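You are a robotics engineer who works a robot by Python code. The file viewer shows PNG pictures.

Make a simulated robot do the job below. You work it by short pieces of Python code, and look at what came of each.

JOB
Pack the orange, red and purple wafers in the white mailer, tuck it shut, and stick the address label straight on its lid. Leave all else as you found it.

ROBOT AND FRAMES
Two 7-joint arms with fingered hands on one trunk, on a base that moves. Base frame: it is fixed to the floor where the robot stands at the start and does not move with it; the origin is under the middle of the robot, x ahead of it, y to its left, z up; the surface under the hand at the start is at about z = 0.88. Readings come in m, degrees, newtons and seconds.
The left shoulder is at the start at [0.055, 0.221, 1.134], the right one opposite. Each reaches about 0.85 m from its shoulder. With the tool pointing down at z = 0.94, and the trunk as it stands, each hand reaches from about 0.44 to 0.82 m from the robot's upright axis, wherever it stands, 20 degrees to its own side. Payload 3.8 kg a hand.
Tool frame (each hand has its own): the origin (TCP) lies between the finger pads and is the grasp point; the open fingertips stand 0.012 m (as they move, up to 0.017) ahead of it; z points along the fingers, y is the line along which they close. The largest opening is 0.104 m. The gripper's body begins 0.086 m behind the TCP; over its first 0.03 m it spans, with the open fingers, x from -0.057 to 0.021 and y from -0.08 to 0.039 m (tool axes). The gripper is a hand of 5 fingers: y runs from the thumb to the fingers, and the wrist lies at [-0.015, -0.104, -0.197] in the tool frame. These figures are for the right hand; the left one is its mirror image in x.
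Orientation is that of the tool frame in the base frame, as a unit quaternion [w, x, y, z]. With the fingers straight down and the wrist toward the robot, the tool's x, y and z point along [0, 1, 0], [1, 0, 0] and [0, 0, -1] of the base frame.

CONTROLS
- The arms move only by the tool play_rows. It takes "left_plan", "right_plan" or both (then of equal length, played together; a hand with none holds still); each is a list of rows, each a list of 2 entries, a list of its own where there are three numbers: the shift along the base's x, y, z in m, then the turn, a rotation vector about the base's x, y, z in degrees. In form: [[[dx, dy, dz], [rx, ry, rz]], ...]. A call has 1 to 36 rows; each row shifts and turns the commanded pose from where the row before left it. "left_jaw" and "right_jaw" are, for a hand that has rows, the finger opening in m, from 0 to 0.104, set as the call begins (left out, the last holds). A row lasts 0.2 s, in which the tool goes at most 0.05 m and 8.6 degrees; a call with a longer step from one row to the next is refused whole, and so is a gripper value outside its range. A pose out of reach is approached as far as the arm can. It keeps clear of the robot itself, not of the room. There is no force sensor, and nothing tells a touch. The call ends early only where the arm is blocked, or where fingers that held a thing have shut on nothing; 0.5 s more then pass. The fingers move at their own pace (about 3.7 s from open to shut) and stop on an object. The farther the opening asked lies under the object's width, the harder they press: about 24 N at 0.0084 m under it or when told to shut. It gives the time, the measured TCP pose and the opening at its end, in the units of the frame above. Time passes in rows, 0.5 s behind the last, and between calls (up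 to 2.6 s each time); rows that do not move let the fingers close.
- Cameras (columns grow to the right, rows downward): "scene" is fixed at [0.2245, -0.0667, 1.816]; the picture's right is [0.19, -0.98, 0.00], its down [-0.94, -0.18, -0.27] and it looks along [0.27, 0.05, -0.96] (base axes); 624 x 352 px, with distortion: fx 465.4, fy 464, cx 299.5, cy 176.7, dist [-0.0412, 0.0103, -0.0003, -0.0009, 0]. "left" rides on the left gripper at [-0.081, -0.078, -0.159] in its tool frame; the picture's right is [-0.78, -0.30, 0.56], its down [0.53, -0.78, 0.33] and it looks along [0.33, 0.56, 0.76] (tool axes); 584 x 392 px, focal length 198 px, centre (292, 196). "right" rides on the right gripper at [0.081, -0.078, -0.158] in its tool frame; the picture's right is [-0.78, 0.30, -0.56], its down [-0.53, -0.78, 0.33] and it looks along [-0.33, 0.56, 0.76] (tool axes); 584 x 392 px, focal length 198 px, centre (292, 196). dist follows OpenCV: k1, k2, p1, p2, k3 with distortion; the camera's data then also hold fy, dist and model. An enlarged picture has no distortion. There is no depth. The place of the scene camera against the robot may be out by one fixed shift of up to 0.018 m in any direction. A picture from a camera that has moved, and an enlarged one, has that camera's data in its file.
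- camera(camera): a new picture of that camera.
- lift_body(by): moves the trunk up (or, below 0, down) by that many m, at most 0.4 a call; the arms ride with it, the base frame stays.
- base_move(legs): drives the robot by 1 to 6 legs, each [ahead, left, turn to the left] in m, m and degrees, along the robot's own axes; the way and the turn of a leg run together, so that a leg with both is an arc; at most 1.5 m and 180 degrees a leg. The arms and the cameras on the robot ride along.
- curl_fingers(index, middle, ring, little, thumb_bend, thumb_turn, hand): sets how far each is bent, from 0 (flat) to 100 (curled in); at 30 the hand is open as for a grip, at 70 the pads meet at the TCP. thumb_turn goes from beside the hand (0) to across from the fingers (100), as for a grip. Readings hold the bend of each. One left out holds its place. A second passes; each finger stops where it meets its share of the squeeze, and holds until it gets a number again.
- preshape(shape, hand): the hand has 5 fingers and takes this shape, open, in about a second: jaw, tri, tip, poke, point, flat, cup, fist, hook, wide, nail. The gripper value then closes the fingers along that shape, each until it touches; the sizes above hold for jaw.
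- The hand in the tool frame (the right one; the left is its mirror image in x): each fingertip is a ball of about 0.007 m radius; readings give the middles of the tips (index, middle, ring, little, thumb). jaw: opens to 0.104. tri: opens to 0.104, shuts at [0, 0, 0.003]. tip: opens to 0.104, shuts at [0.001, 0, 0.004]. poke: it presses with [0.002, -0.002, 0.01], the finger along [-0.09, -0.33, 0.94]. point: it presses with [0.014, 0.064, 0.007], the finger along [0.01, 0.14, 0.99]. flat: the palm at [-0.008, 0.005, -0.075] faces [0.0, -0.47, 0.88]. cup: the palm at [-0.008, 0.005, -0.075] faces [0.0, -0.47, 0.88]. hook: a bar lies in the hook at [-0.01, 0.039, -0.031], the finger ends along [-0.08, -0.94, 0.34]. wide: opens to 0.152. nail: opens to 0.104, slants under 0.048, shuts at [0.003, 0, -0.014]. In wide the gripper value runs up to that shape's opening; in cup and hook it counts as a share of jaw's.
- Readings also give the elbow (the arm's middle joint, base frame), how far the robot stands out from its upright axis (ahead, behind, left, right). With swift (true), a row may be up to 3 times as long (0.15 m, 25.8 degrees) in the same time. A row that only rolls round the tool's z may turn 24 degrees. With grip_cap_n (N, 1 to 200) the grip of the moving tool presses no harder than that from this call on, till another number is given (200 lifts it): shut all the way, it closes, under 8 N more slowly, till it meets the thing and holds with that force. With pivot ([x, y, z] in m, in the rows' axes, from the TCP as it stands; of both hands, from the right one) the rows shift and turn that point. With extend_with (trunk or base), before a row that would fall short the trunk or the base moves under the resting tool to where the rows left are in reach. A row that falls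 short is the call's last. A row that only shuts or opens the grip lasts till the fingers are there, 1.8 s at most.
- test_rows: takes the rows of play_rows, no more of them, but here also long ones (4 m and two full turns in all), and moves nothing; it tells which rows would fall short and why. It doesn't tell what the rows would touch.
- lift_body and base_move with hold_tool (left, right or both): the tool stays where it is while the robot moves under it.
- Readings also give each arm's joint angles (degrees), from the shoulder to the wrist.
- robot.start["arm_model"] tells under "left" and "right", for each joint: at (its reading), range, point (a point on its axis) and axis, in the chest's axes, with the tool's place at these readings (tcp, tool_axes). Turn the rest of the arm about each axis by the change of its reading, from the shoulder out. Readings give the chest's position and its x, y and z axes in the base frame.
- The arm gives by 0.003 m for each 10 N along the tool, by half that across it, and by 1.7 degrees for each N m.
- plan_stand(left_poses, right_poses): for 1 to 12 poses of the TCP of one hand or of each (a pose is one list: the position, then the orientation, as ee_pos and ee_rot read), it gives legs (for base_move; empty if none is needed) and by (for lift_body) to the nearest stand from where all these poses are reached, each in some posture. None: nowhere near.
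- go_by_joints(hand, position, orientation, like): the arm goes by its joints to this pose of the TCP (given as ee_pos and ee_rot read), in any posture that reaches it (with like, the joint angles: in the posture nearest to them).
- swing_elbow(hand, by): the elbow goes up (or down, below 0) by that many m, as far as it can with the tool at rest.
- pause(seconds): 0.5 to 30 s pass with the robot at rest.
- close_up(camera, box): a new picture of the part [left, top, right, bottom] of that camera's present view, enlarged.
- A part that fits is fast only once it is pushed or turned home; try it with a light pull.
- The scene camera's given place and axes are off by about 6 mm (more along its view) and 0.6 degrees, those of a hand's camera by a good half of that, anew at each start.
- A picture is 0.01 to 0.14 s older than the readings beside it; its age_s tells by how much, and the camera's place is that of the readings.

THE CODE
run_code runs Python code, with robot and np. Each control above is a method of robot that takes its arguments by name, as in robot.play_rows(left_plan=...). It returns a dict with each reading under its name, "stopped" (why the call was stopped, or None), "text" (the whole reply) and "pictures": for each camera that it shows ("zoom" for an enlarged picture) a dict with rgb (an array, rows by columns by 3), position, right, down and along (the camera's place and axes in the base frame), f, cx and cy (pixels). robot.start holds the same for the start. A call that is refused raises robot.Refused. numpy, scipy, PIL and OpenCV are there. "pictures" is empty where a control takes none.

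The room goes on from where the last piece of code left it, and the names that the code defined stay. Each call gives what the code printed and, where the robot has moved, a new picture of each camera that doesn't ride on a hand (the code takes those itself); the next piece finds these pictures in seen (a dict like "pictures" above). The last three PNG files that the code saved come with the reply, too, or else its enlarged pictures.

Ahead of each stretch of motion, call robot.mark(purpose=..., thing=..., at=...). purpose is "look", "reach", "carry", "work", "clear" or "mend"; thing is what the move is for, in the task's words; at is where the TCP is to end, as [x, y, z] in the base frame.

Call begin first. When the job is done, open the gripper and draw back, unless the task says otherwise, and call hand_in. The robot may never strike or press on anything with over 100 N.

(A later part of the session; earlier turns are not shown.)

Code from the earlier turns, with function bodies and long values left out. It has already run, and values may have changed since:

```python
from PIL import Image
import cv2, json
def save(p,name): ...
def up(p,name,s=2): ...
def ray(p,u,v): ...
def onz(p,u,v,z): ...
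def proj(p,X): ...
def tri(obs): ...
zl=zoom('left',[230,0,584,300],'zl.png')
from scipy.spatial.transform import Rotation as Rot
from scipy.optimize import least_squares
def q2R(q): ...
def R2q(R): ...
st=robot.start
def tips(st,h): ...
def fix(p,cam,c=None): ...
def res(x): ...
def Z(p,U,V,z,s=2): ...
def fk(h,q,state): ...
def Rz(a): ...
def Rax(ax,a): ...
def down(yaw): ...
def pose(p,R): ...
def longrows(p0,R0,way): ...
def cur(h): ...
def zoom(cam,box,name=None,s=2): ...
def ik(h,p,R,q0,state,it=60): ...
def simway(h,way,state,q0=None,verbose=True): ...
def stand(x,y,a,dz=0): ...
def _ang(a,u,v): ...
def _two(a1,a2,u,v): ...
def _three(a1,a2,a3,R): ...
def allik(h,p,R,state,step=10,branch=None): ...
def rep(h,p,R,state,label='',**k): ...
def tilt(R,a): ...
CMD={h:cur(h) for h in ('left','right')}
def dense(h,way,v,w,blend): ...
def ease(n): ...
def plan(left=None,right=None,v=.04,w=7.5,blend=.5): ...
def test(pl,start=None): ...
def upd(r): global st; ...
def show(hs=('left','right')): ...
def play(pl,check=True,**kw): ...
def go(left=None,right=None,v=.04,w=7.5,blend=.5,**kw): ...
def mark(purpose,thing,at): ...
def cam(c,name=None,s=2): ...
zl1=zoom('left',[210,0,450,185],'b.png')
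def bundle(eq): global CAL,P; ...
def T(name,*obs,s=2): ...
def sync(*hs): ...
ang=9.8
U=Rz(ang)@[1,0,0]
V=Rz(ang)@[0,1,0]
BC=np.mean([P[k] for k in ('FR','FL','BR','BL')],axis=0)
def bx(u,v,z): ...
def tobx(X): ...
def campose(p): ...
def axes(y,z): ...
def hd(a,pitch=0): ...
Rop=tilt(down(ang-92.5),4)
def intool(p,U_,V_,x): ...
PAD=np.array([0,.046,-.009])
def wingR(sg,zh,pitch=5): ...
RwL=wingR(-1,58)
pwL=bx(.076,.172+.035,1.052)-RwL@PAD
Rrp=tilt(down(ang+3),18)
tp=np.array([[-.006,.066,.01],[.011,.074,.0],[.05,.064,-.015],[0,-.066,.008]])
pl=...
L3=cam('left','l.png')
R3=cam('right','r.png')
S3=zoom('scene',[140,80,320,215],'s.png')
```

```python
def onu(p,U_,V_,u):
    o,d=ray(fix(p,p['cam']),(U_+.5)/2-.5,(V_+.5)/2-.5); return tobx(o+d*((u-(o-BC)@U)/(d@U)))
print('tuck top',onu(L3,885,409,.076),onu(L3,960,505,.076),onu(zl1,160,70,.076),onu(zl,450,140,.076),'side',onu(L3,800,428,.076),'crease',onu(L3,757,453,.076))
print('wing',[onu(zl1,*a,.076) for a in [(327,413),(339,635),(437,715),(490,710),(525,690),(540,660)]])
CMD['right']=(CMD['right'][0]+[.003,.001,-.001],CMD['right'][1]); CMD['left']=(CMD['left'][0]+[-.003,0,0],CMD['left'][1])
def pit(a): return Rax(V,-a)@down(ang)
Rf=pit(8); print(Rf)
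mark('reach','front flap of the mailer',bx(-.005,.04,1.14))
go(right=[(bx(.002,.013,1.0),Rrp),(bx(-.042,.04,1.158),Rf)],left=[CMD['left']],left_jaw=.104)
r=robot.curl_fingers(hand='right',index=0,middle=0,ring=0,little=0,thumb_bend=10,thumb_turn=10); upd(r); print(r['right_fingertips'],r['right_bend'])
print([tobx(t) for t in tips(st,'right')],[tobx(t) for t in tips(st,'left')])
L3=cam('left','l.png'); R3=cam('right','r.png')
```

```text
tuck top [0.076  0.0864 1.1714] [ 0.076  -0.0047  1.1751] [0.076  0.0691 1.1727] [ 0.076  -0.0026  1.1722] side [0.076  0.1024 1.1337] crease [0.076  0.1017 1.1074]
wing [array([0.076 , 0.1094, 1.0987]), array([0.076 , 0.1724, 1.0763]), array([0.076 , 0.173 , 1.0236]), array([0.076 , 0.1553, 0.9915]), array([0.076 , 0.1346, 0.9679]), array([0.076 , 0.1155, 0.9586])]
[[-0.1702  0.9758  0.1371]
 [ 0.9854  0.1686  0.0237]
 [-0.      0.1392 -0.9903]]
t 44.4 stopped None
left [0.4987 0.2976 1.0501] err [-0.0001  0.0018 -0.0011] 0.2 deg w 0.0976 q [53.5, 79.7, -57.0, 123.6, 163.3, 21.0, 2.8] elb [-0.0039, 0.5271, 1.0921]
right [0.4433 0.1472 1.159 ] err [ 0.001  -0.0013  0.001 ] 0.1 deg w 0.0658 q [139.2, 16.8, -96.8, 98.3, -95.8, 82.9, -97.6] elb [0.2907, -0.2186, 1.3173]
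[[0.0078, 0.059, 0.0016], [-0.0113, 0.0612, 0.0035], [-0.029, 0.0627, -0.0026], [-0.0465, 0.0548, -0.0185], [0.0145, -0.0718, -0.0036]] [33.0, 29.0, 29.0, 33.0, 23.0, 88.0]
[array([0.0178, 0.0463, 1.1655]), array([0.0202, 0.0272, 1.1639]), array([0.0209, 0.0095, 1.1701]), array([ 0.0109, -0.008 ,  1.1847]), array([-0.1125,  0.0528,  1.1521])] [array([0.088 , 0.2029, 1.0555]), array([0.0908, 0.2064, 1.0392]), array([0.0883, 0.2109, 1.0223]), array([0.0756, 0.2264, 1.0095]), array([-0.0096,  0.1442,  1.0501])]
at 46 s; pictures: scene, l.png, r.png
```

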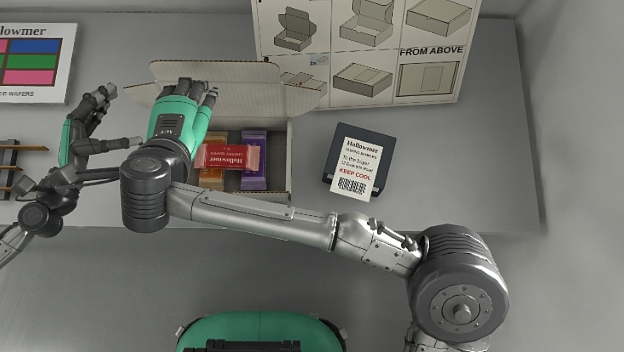

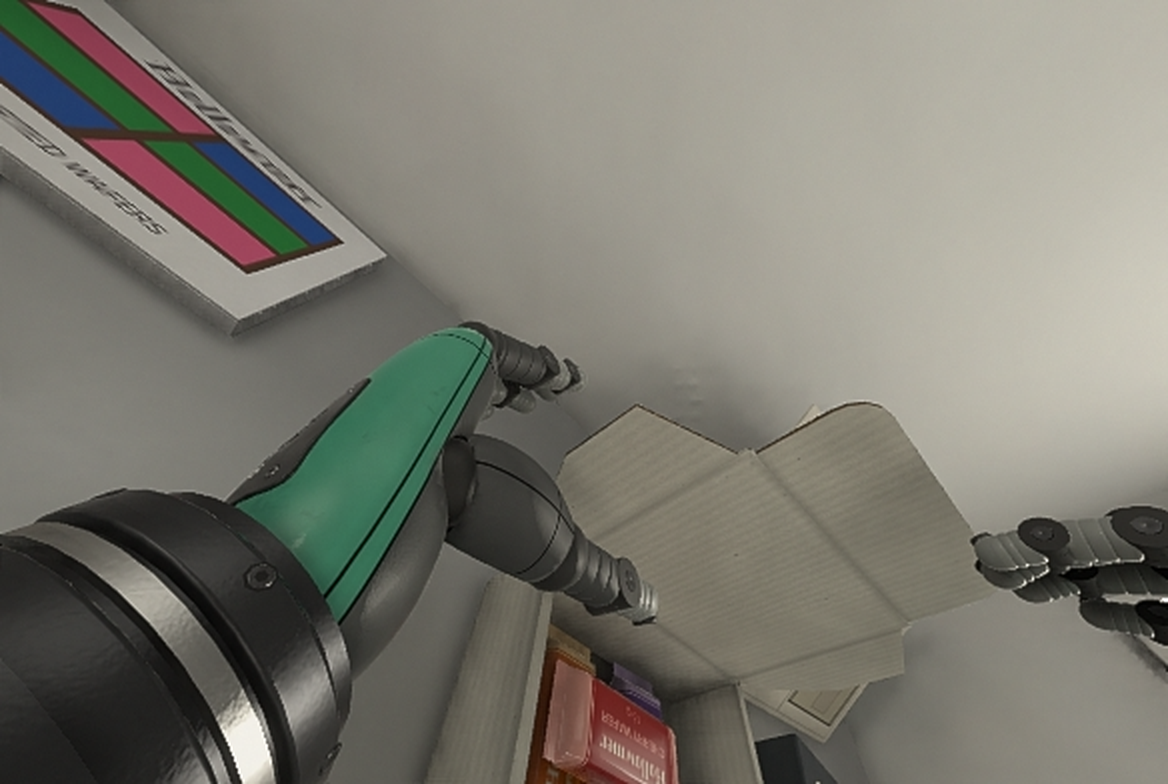

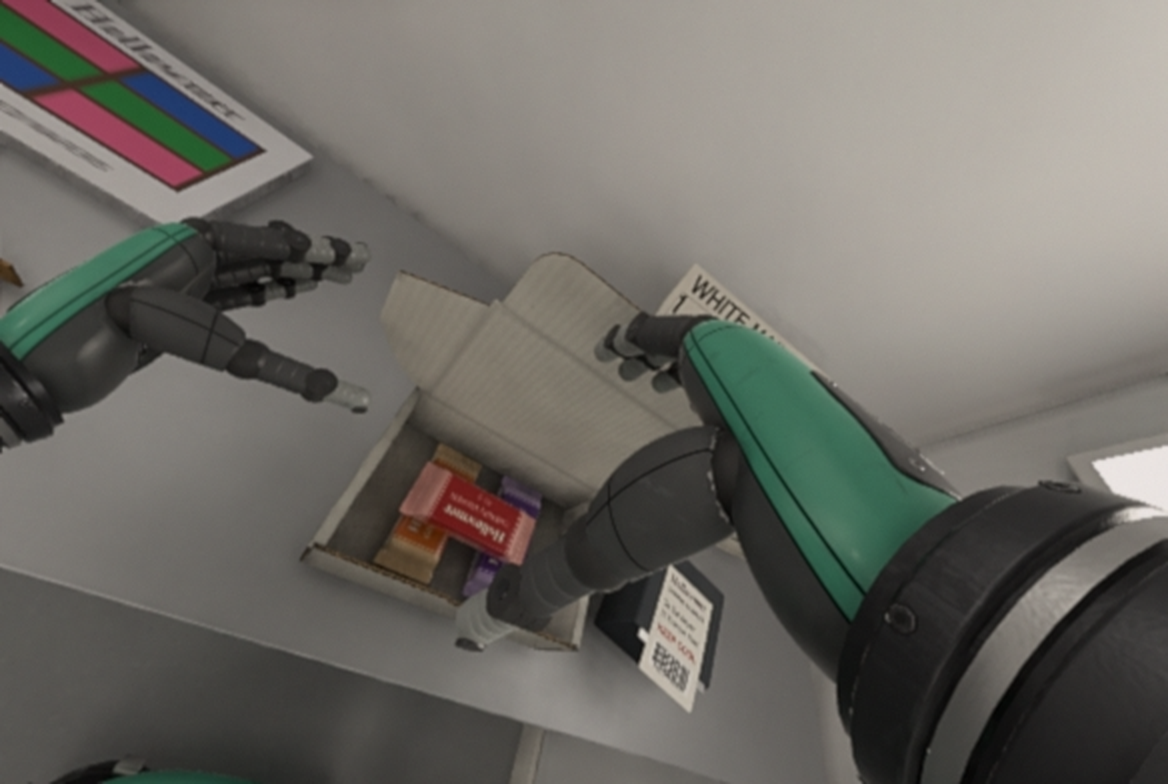

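```python
r=robot.pause(seconds=.5); upd(r); print(r['time'],r['right_fingertips'],r['right_bend'],r['left_bend'])
print([tobx(t) for t in tips(st,'right')],[tobx(t) for t in tips(st,'left')]); show()
L3=cam('left','l.png'); R3=cam('right','r.png')
```

```text
48.9 [[0.009, 0.0737, -0.0054], [-0.0108, 0.1015, -0.0161], [-0.0328, 0.0966, -0.024], [-0.0521, 0.0737, -0.0338], [0.0511, -0.0733, -0.0149]] [18.0, 4.0, 0.0, 4.0, 17.0, 66.0] [32.0, 30.0, 30.0, 30.0, 33.0, 98.0]
[array([0.0313, 0.0475, 1.1745]), array([0.0574, 0.0278, 1.189 ]), array([0.0514, 0.0058, 1.1961]), array([ 0.0274, -0.0136,  1.2025]), array([-0.1156,  0.0893,  1.1632])] [array([0.088 , 0.2029, 1.0555]), array([0.0908, 0.2064, 1.0392]), array([0.0883, 0.2109, 1.0223]), array([0.0756, 0.2264, 1.0095]), array([-0.0096,  0.1442,  1.0501])]
t 48.9 stopped None
left [0.4988 0.2977 1.0501] err [-0.      0.0019 -0.0011] 0.2 deg w 0.0976 q [53.5, 79.7, -57.0, 123.6, 163.3, 21.0, 2.7] elb [-0.0039, 0.5271, 1.0921]
right [0.4437 0.1471 1.1587] err [ 0.0014 -0.0014  0.0007] 0.2 deg w 0.1383 q [139.1, 16.9, -96.8, 98.3, -95.8, 82.8, -97.6] elb [0.2918, -0.2194, 1.3177]
at 49 s; pictures: scene, l.png, r.png
```

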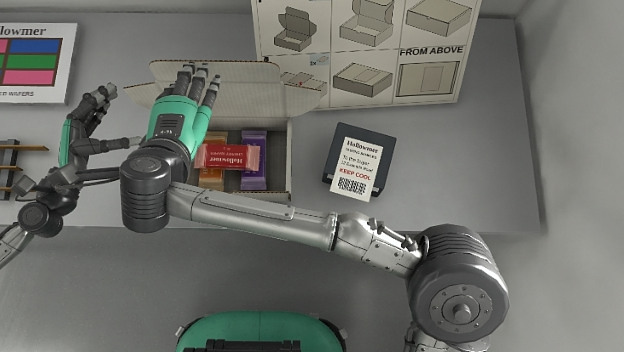

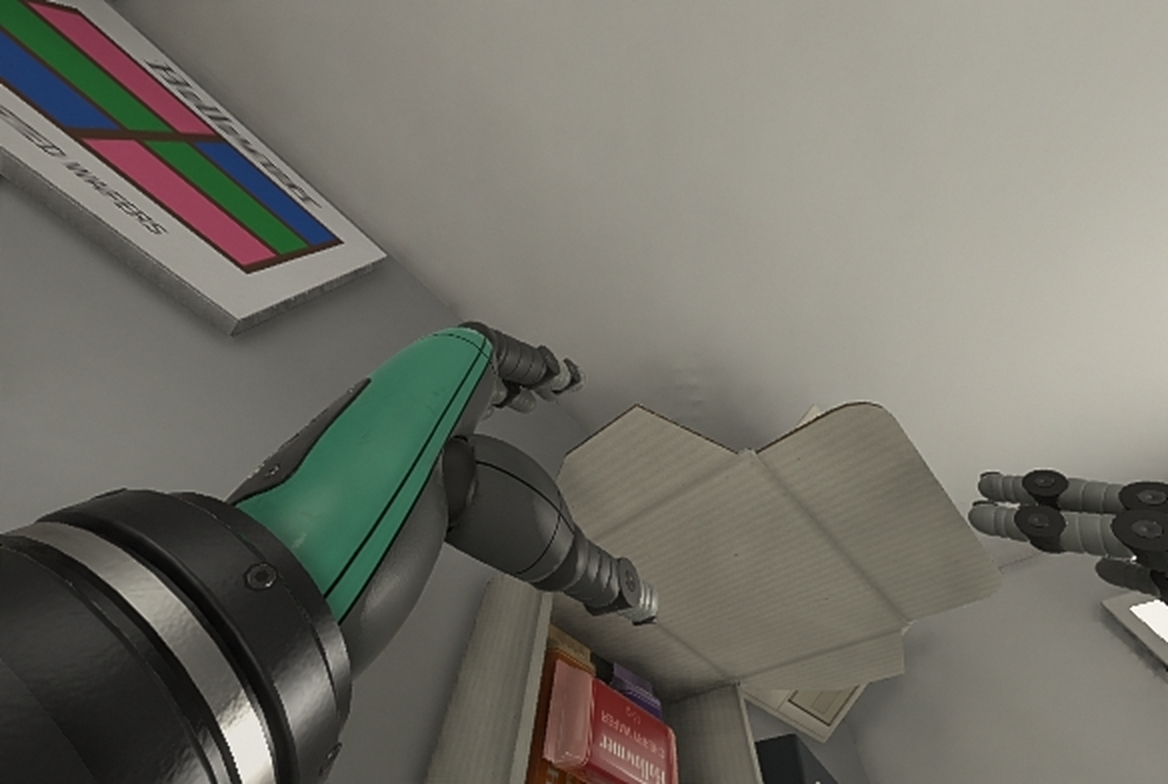

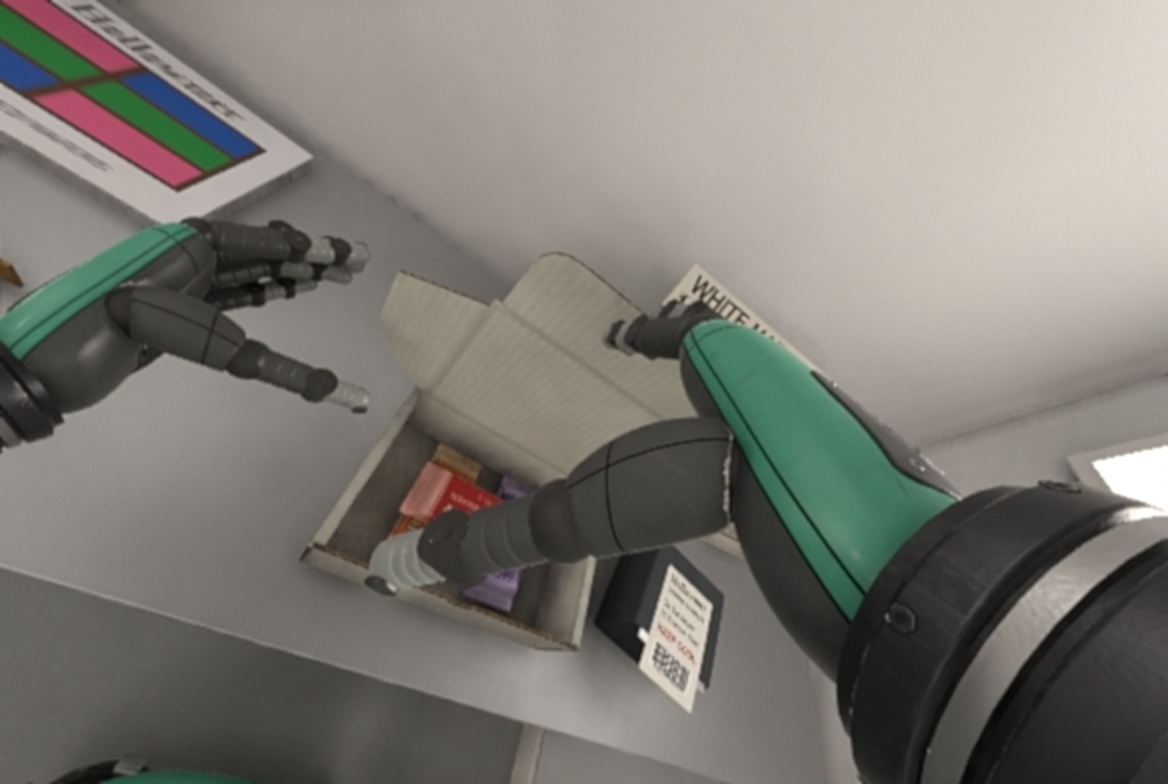

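```python
r=robot.preshape(shape='flat',hand='right'); upd(r); print(r['time'],r['right_fingertips'],r['right_bend'],r['right_width'])
print([tobx(t) for t in tips(st,'right')])
L3=cam('left','l.png'); R3=cam('right','r.png')
```

```text
52.4 [[0.0122, 0.0961, -0.023], [-0.0116, 0.1051, -0.019], [-0.0328, 0.0966, -0.024], [-0.0544, 0.0752, -0.0363], [0.0451, 0.0539, -0.0456]] [0.0, 0.0, 0.0, 0.0, 73.0, 14.0] 0.0962
[array([0.0511, 0.0505, 1.195 ]), array([0.0605, 0.0267, 1.1922]), array([0.0514, 0.0055, 1.196 ]), array([ 0.0284, -0.0161,  1.2051]), array([0.0062, 0.0835, 1.2115])]
at 53 s; pictures: scene, l.png, r.png
```

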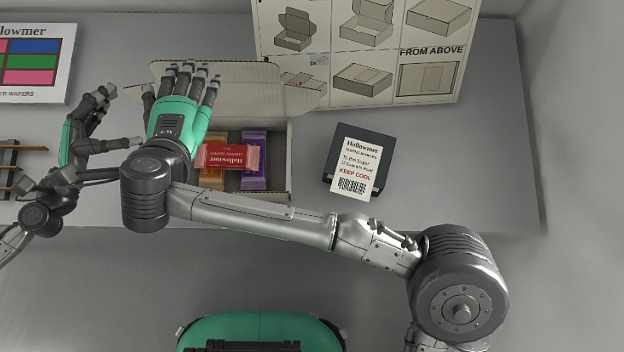

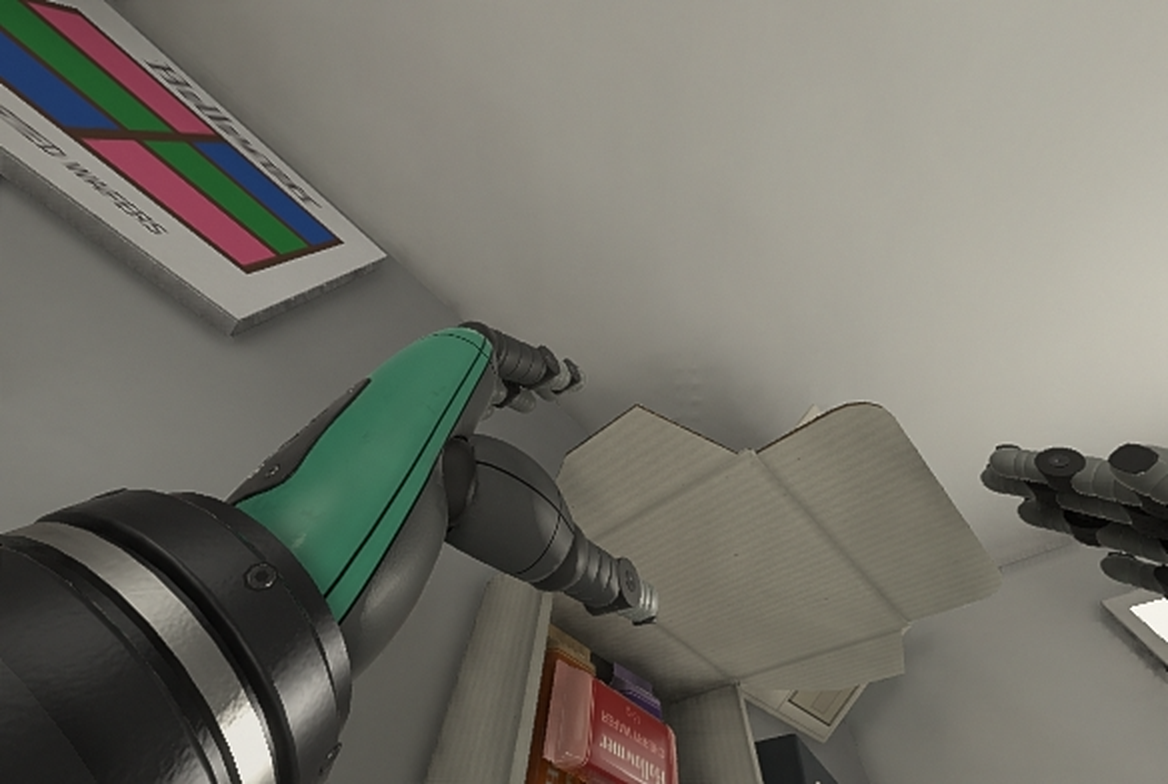

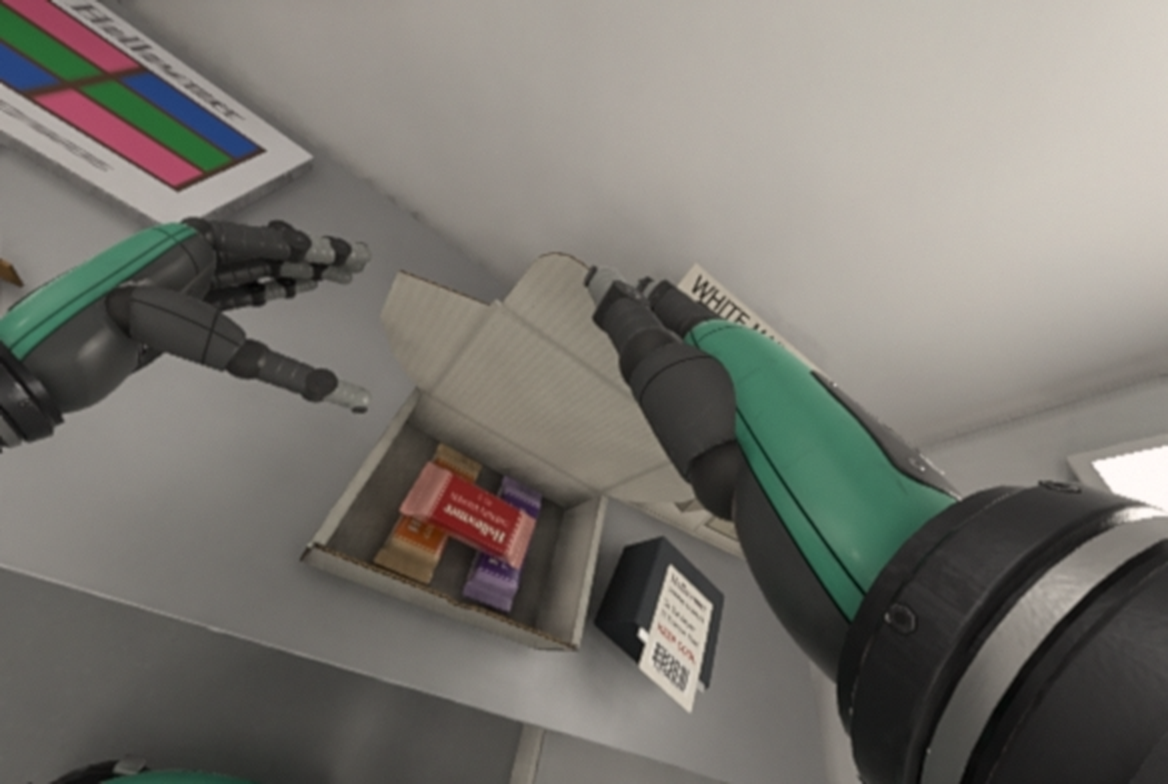

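```python
MT=np.array([-.0116,.105,-.019]); MTL=np.array([.011,.059,.004])
def tuckpose(psi,c=.02,pitch=0,v=.03,r=None,lift=0):
    ps=np.radians(psi); sg=np.radians(26-pitch); C=np.array([.075,1.106]); e=np.array([-np.sin(ps),np.cos(ps)]); n=np.array([np.cos(ps),np.sin(ps)])
    d=np.array([np.cos(sg),-np.sin(sg)]); m=np.array([np.sin(sg),np.cos(sg)])
    t=C+.067*e+.002*n+c*d+.0075*m if ps+sg<np.pi/2 else C+(.067-c if r is None else r)*e+.0095*n
    R=pit(pitch); return bx(t[0],v,t[1]+lift)-R@MT,R
def Ltip(u,v,z,R=RwL): return bx(u,v,z)-R@MTL,R
mark('reach','front flap of the mailer',tuckpose(0,.034)[0])
go(right=[(tuckpose(0,.02,pitch=4,lift=.012)),tuckpose(0,.034,lift=.003)],left=[Ltip(.05,.2,1.046),Ltip(.05,.11,1.06),Ltip(.066,.06,1.06)],blend=.35)
mark('work','front flap of the mailer',tuckpose(145)[0])
pl={'right':[tuckpose(a,c) for a,c in ((4,.032),(12,.028),(22,.024),(34,.021),(46,.02),(56,.02),(62,.02))]}
play(pl)
L3=cam('left','l.png'); R3=cam('right','r.png'); S3=zoom('scene',[115,50,335,210],'s.png')
```

```text
Traceback (most recent call last):
  File "code35", line 10, in <module>
    go(right=[(tuckpose(0,.02,pitch=4,lift=.012)),tuckpose(0,.034,lift=.003)],left=[Ltip(.05,.2,1.046),Ltip(.05,.11,1.06),Ltip(.066,.06,1.06)],blend=.35)
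    ~~^^^^^^^^^^^^^^^^^^^^^^^^^^^^^^^^^^^^^^^^^^^^^^^^^^^^^^^^^^^^^^^^^^^^^^^^^^^^^^^^^^^^^^^^^^^^^^^^^^^^^^^^^^^^^^^^^^^^^^^^^^^^^^^^^^^^^^^^^^^^^^^^^^^
  File "code12", line 51, in go
    def go(left=None,right=None,v=.04,w=7.5,blend=.5,**kw): return play(plan(left,right,v,w,blend),**kw)
                                                                   ~~~~^^^^^^^^^^^^^^^^^^^^^^^^^^^^^^^^^
  File "code12", line 43, in play
    if 'every row' not in t: raise Exception(t)
                             ^^^^^^^^^^^^^^^^^^
Exception: left hand would fall short: row 7 (row 7: joint 3, 5 at its end (1 is at the shoulder); short by 0.008 m and 0.0 degrees; another posture of the arm reaches the last pose; with extend_with the robot looks for a place from which the rows are in reach)
at 53 s; pictures: scene
```

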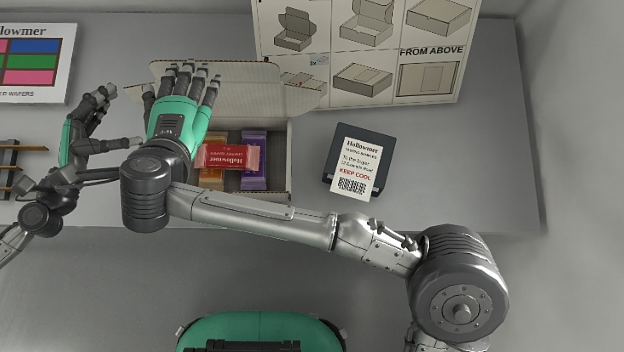

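```python
rw=[(tuckpose(0,.02,pitch=4,lift=.012)),tuckpose(0,.034,lift=.003)]
def wingR(sg,zh,pitch=5,yp=0): return axes(hd((zh-90)*sg,yp),hd(zh*sg,pitch))
for zh,pz,yp in ((58,0,0),(58,-5,0),(58,5,-15),(58,15,-25),(58,10,-20),(58,0,-10)):
    R=wingR(-1,zh,pz,yp)
    lw=[Ltip(.05,.2,1.046,R),Ltip(.05,.11,1.06,R),Ltip(.066,.06,1.06,R)]
    print(zh,pz,yp,test(plan(left=lw,right=rw,blend=.35)))
    simway('left',lw[-1:],st)
```

```text
58 0 0 every row is in reach
[0.499 0.15  1.071] q [ 73.  60. -79. 130. 163.  48.   0.] err 0.000 elb [0.1  0.5  1.07] wr [0.29 0.23 1.06]
58 -5 0 every row is in reach
[0.498 0.151 1.071] q [ 53.  56. -61. 129. 156.  44.  -3.] err 0.000 elb [0.08 0.48 1.01] wr [0.29 0.23 1.04]
58 5 -15 every row is in reach
[0.498 0.15  1.056] q [ 55.  57. -64. 128. 153.  42. -16.] err 0.000 elb [0.08 0.49 1.02] wr [0.29 0.23 1.03]
58 15 -25 every row is in reach
[0.497 0.153 1.047] q [ 61.  61. -68. 129. 159.  39. -29.] err 0.000 elb [0.08 0.5  1.04] wr [0.29 0.25 1.04]
58 10 -20 every row is in reach
[0.497 0.151 1.051] q [ 58.  59. -66. 129. 155.  41. -22.] err 0.000 elb [0.08 0.49 1.03] wr [0.29 0.24 1.04]
58 0 -10 every row is in reach
[0.498 0.15  1.061] q [ 53.  56. -62. 128. 150.  43.  -9.] err 0.000 elb [0.08 0.48 1.01] wr [0.29 0.23 1.03]
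at 56 s; pictures: scene
```

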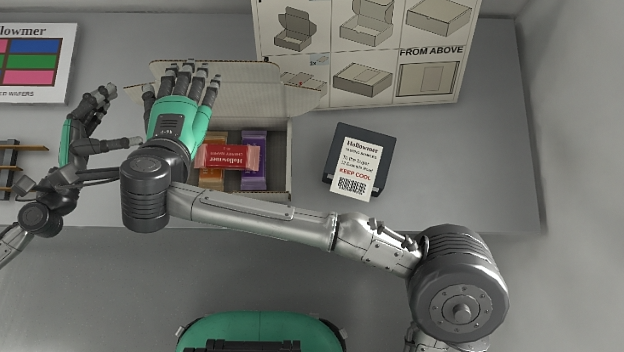

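```python
RwL=wingR(-1,58,0,-5)
def Ltip(u,v,z,R=None):
    R=RwL if R is None else R
    return bx(u,v,z)-R@MTL,R
mark('reach','front flap of the mailer',tuckpose(0,.034)[0])
go(right=rw,left=[Ltip(.05,.2,1.046),Ltip(.05,.11,1.06),Ltip(.066,.06,1.06)],blend=.35)
mark('work','front flap of the mailer',tuckpose(145)[0])
pl={'right':[tuckpose(a,c) for a,c in ((4,.032),(12,.028),(22,.024),(34,.021),(46,.02),(56,.02),(62,.02))]}
play(pl)
L3=cam('left','l.png'); R3=cam('right','r.png'); S3=zoom('scene',[115,50,335,210],'s.png')
```

```text
t 58.6 stopped None
left [0.4991 0.1513 1.0661] err [0.001  0.0016 0.0003] 0.4 deg w 0.0976 q [56.0, 56.9, -62.9, 129.3, 157.9, 44.0, -8.9] elb [0.0883, 0.485, 1.0207]
right [0.4879 0.1579 1.15  ] err [-0.0013 -0.0003  0.0012] 0.3 deg w 0.0962 q [133.8, 11.6, -96.9, 81.6, -91.2, 82.8, -109.6] elb [0.3051, -0.1885, 1.3017]
t 60.7 stopped None
right [0.4155 0.1464 1.1184] err [-0.0019  0.0006  0.0002] 0.6 deg w 0.0 q [136.9, 16.5, -97.1, 100.7, -91.0, 83.4, -95.6] elb [0.2957, -0.2166, 1.3089]
at 61 s; pictures: scene, l.png, r.png, s.png
```

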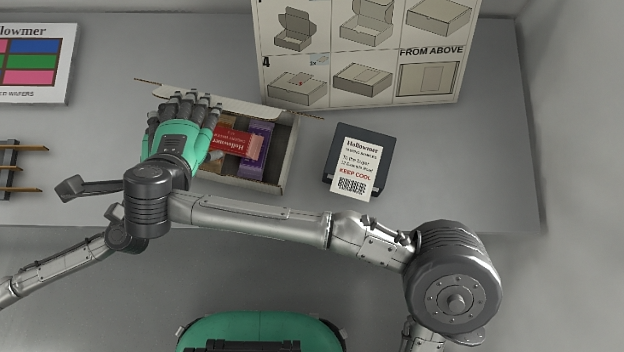

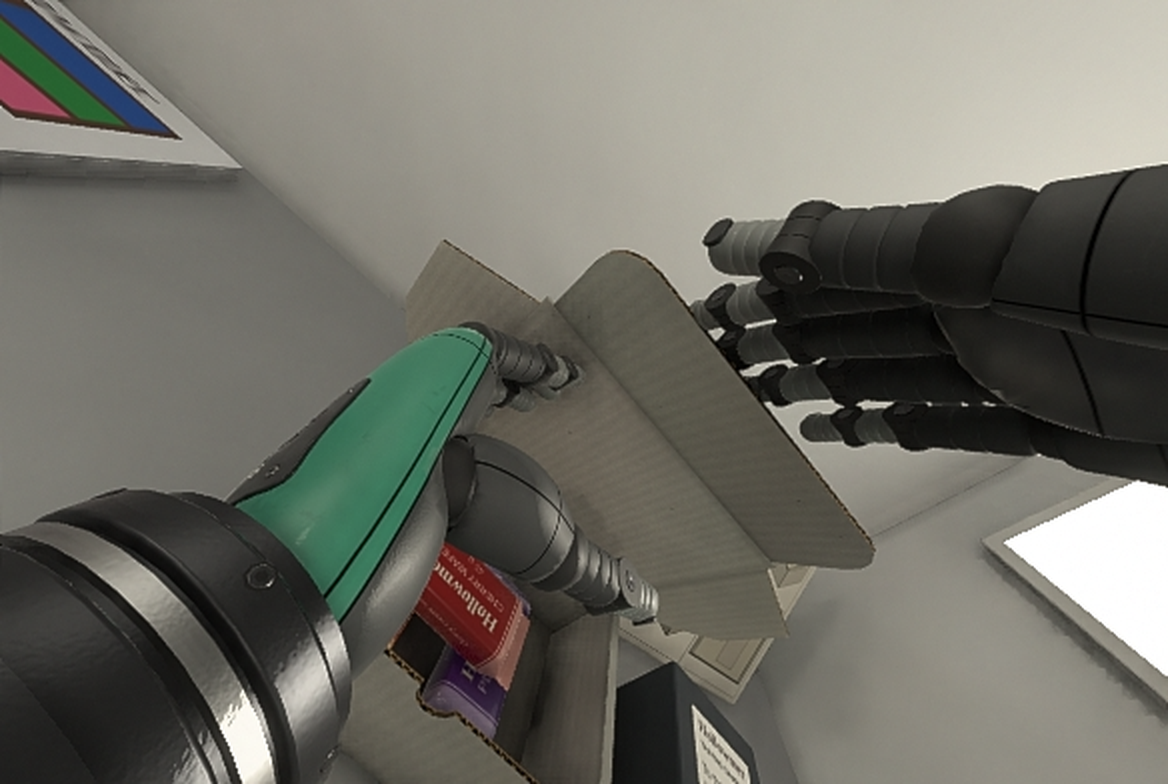

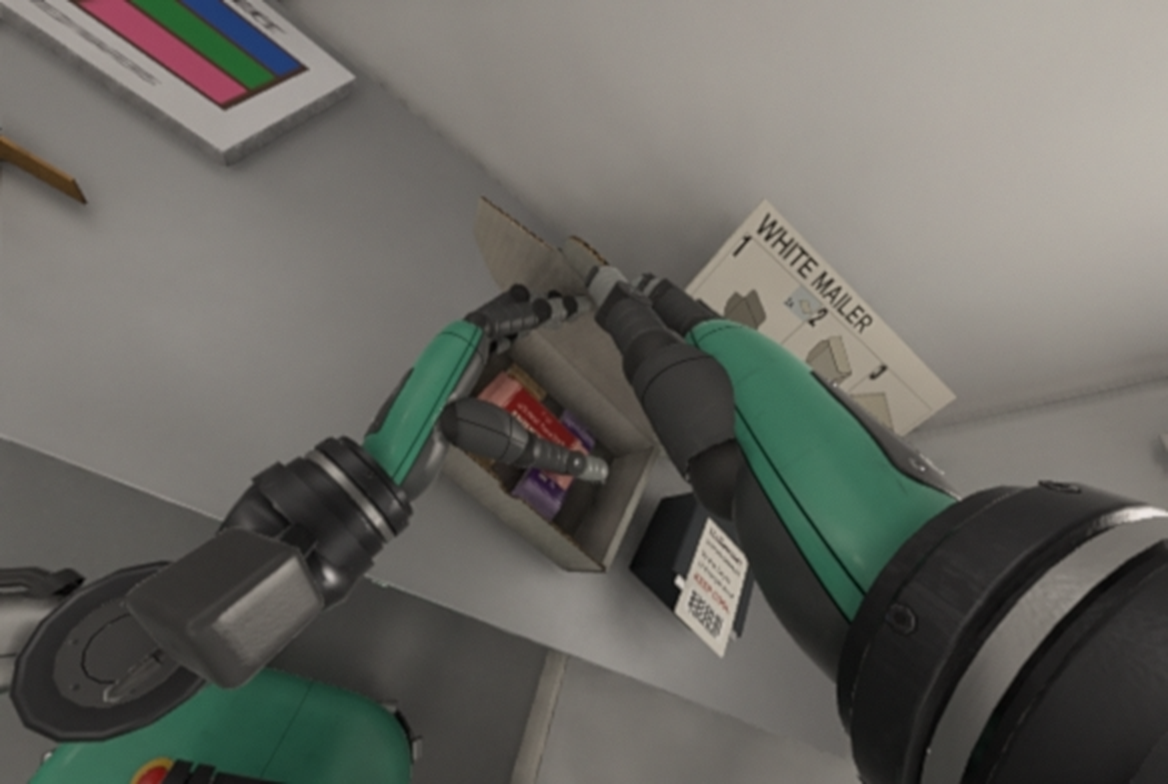

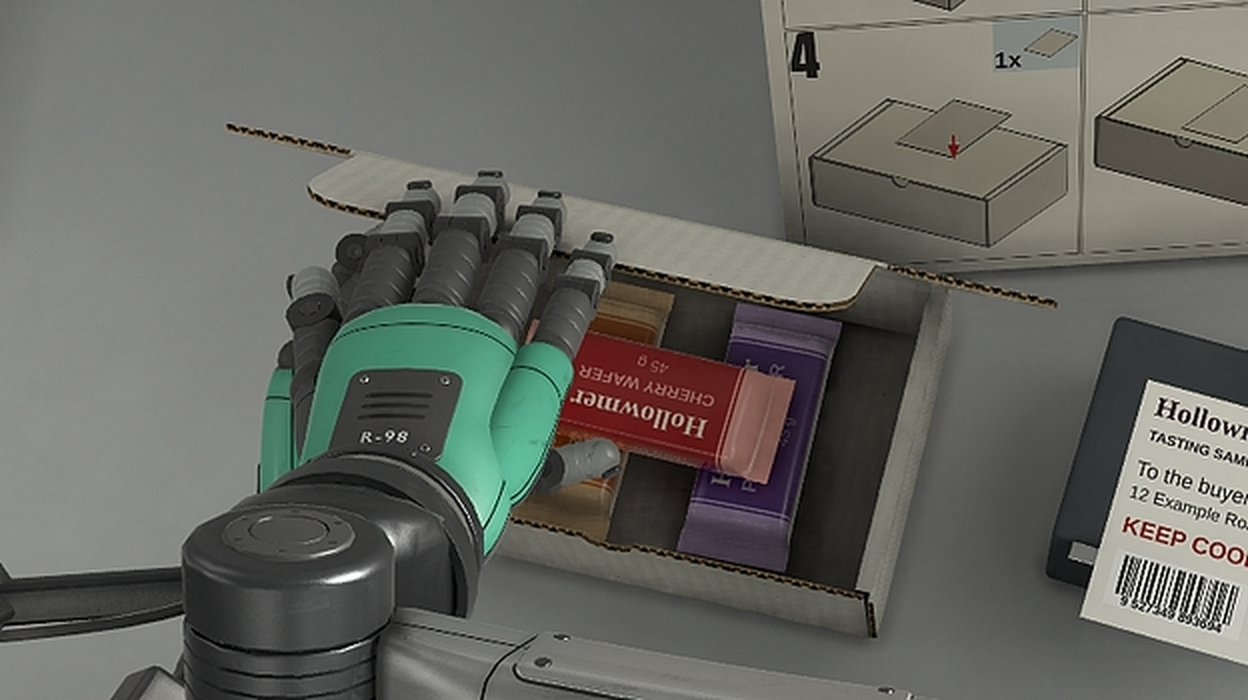

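```python
HU,HZ,LL,TL_,WV=.0762,.955,.151,.066,.108
KEYS=['u','v','yaw','th','psi','pL','pR']
B=dict(u=0,v=0,yaw=0,th=90,psi=0,pL=0,pR=0)
def BR_(b): return Rz(ang+b['yaw'])
def bw(u,v,z,b=None):
    b=B if b is None else b
    return bx(b['u'],b['v'],0)+BR_(b)@[u,v,z]
def tobw(X,b=None):
    b=B if b is None else b
    return BR_(b).T@(np.array(X)-bx(b['u'],b['v'],0))
def lidl(s,v,d,th):
    t=np.radians(th); return np.array([HU-s*np.cos(t)-d*np.sin(t),v,HZ+s*np.sin(t)-d*np.cos(t)])
def lid(s,v,d,b=None):
    b=B if b is None else b
    return bw(*lidl(s,v,d,b['th']),b)
def wing(sg,w,s,b=None):
    b=B if b is None else b
    f=np.radians(b['pL'] if sg>0 else b['pR']); return lid(s,sg*(WV+w*np.cos(f)),w*np.sin(f),b)
def tuck(r,v,b=None):
    b=B if b is None else b
    f=np.radians(b['psi']); return lid(LL+r*np.cos(f),v,r*np.sin(f),b)
WS=[(0,.144),(.0635,.121),(.0635,.068),(.047,.036),(.027,.013),(.007,.0035),(0,.003)]
TS=[(0,.102),(.044,.102),(.055,.099),(.063,.091),(.066,.08)]
def feats(b):
    F={'FR':bw(-.077,-.1195,.955,b),'FL':bw(-.077,.1195,.955,b),'BR':bw(.077,-.1195,.955,b),'BL':bw(.077,.1195,.955,b),
       'FRb':bw(-.077,-.1195,.885,b),'FLb':bw(-.077,.1195,.885,b),'BRb':bw(.077,-.1195,.885,b),'BLb':bw(.077,.1195,.885,b),
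       'lidL':lid(.15,.1072,0,b),'lidR':lid(.15,-.1072,0,b),'wL':wing(1,*WS[1],b),'wR':wing(-1,*WS[1],b),'wL2':wing(1,*WS[2],b),'wR2':wing(-1,*WS[2],b),
       'tL':tuck(TL_,.08,b),'tR':tuck(TL_,-.08,b),'hL':lid(0,.108,0,b),'hR':lid(0,-.108,0,b),'cL':tuck(0,.102,b),'cR':tuck(0,-.102,b),'sL':tuck(.044,.102,b),'sR':tuck(.044,-.102,b)}
    return F
def fit(obs,free=KEYS,prior=None):
    def res(x):
        b=dict(B); b.update(zip(free,x)); F=feats(b); r=[]
        for p,n,u,v in obs:
            q=fix(p,p['cam']); m=np.array([(u+.5)/2-.5,(v+.5)/2-.5])
            if '-' in n:
                n1,n2=n.split('-'); o,d=ray(q,*m); nn=np.cross(F[n2]-F[n1],d); r.append([(F[n1]-o)@nn/np.linalg.norm(nn)*1000,0])
            else: r.append((proj(q,F[n])-m)/q['f']*((F[n]-q['position'])@q['along'])*1000)
        return np.r_[np.ravel(r),[(xi-B[k])*(10 if k in 'uv' else .01) for xi,k in zip(x,free)]]
    s=least_squares(res,[B[k] for k in free],x_scale=[.01 if k in 'uv' else 5 for k in free],loss='soft_l1'); B.update(zip(free,map(float,s.x)))
    print({k:round(v,4 if k in 'uv' else 1) for k,v in B.items()},'res mm',np.round(np.linalg.norm(s.fun[:2*len(obs)].reshape(-1,2),axis=1),1))
def overlay(p,name):
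    im=np.array(Image.fromarray(p['rgb']).resize((p['rgb'].shape[1]*2,p['rgb'].shape[0]*2),Image.LANCZOS)); q=fix(p,p['cam']); F=feats(B)
    Ls=[[F[k] for k in l] for l in (['FR','FL','BL','BR','FR'],['FR','FRb','FLb','FL'],['hL','lidL','lidR','hR'])]+[[wing(sg,*a) for a in WS] for sg in (1,-1)]+[[tuck(r,v) for r,v in TS]+[tuck(r,-v) for r,v in TS[::-1]]]
    for l in Ls: cv2.polylines(im,[np.array([proj(q,X)*2+.5 for X in l]).round().astype(np.int32)],False,(255,0,0),1,cv2.LINE_AA)
    Image.fromarray(im).save(name)
B.update(th=72,psi=35,yaw=-10)
fit([(S3,'FR',870,597),(S3,'FRb',876,637),(S3,'wL',226,125),(S3,'wR',1057,304),(S3,'lidL',352,149),(S3,'lidR',888,264),(S3,'tL-tR',700,280),(S3,'FL-FR',540,526),
     (L3,'wL',445,241),(L3,'lidL',547,297),(L3,'wR',789,638),(L3,'tL-tR',800,458),(R3,'wL',482,197),(R3,'FR',605,571),(R3,'BR',655,447)])
overlay(S3,'s.png'); overlay(L3,'l.png')
print('card corner in box frame',tobw([.6125,.0773,.883]))
print([tobw(t) for t in tips(st,'right')],[tobw(t) for t in tips(st,'left')])
```

```text
{'u': 0.0351, 'v': -0.0013, 'yaw': -11.9, 'th': 67.7, 'psi': 17.7, 'pL': 0.6, 'pR': 1.7} res mm [0.7 0.5 0.5 2.4 0.8 0.9 0.  0.7 0.8 1.8 1.6 0.  0.5 3.3 8.3]
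card corner in box frame [ 0.0888 -0.0403  0.883 ]
[array([-0.0179,  0.0531,  1.1467]), array([-0.0053,  0.0338,  1.1393]), array([-0.0097,  0.01  ,  1.1425]), array([-0.025 , -0.0167,  1.1566]), array([-0.0641,  0.0721,  1.1657])] [array([0.0127, 0.0651, 1.0748]), array([0.0167, 0.0675, 1.0592]), array([0.0158, 0.0706, 1.0424]), array([0.0013, 0.083 , 1.0277]), array([-0.0698, -0.0145,  1.061 ])]
at 61 s; pictures: s.png, l.png
```

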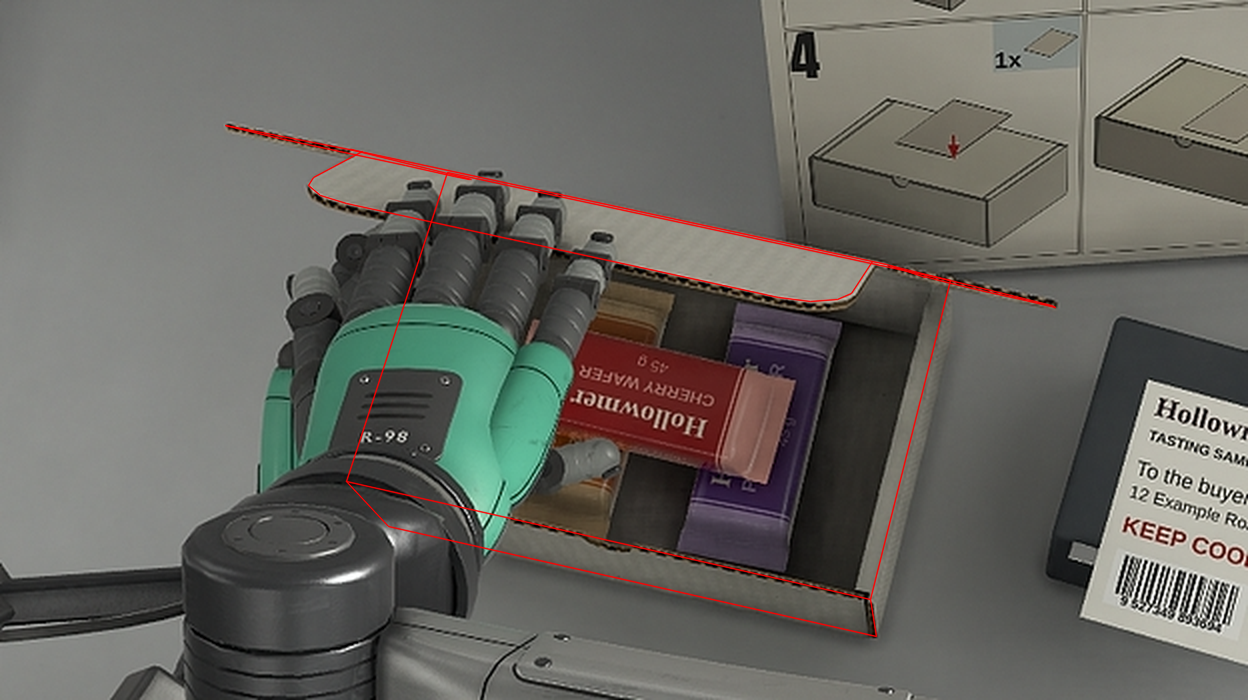

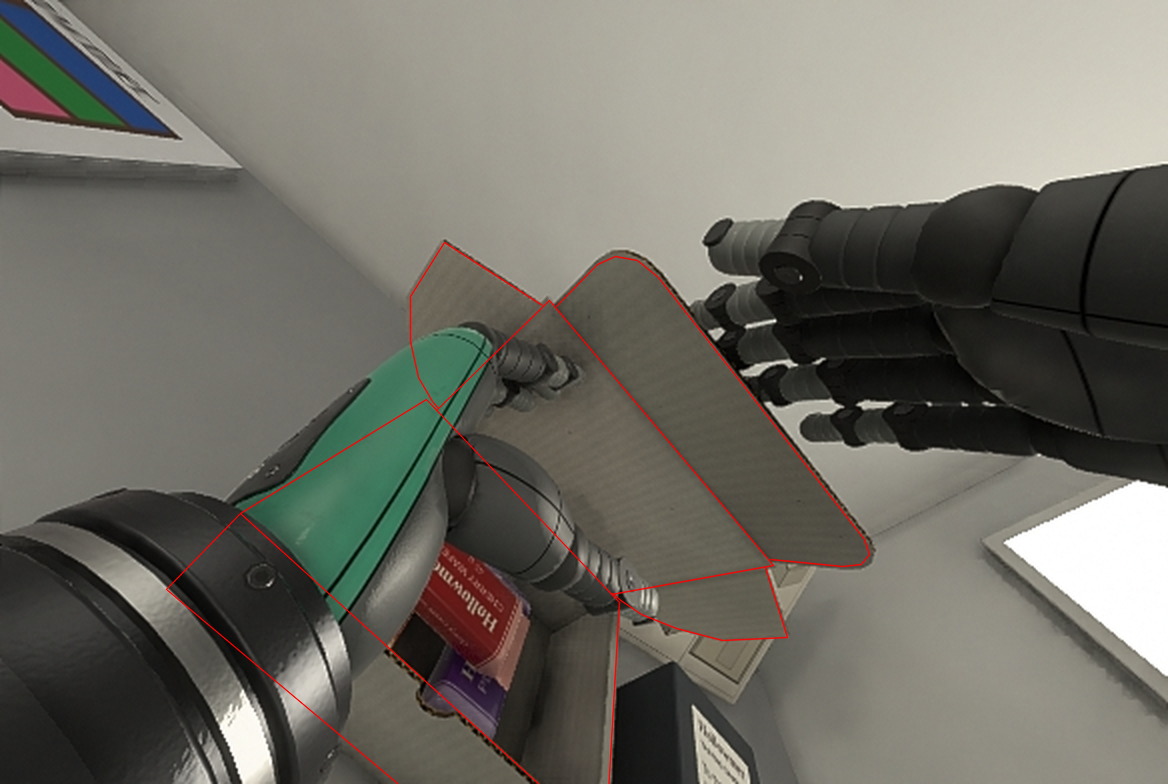

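```python
def bb(**k): d=dict(B); d.update(k); return d
E0=tuck(TL_,.03); p0,R0_=CMD['right']; EC=R0_.T@(E0-p0); print('contact in tool',EC)
Vb=BR_(B)@[0,1,0]; Ub=BR_(B)@[1,0,0]
def ep(th,psi,pitch):
    R=Rax(Vb,-pitch)@R0_; return tuck(TL_,.03,bb(th=th,psi=psi))-R@EC,R
way=[ep(B['th'],B['psi'],4),ep(B['th'],B['psi'],11),ep(69,19,17),ep(72,23,20),ep(76,31,20),ep(79,41,20),ep(81,51,20),ep(82,57,20)]
mark('work','front flap of the mailer',ep(85,140,10)[0])
play({'right':way})
L3=cam('left','l.png'); R3=cam('right','r.png'); S3=zoom('scene',[115,50,335,210],'s.png')
print(st['right_fingertips'],st['right_bend'])
```

```text
contact in tool [-0.0086  0.0853 -0.0271]
t 63.0 stopped None
right [0.4492 0.1439 1.081 ] err [-0.0015 -0.0007  0.0032] 0.9 deg w 0.0961 q [138.3, 14.6, -106.9, 112.0, -114.1, 80.4, -80.1] elb [0.2986, -0.2074, 1.3134]
[[0.0115, 0.0949, -0.0236], [-0.0097, 0.1059, -0.0197], [-0.032, 0.0967, -0.023], [-0.055, 0.0764, -0.0373], [0.04, 0.0566, -0.0467]] [1.0, 0.0, 0.0, 0.0, 32.0, 0.0]
at 63 s; pictures: scene, l.png, r.png, s.png
```

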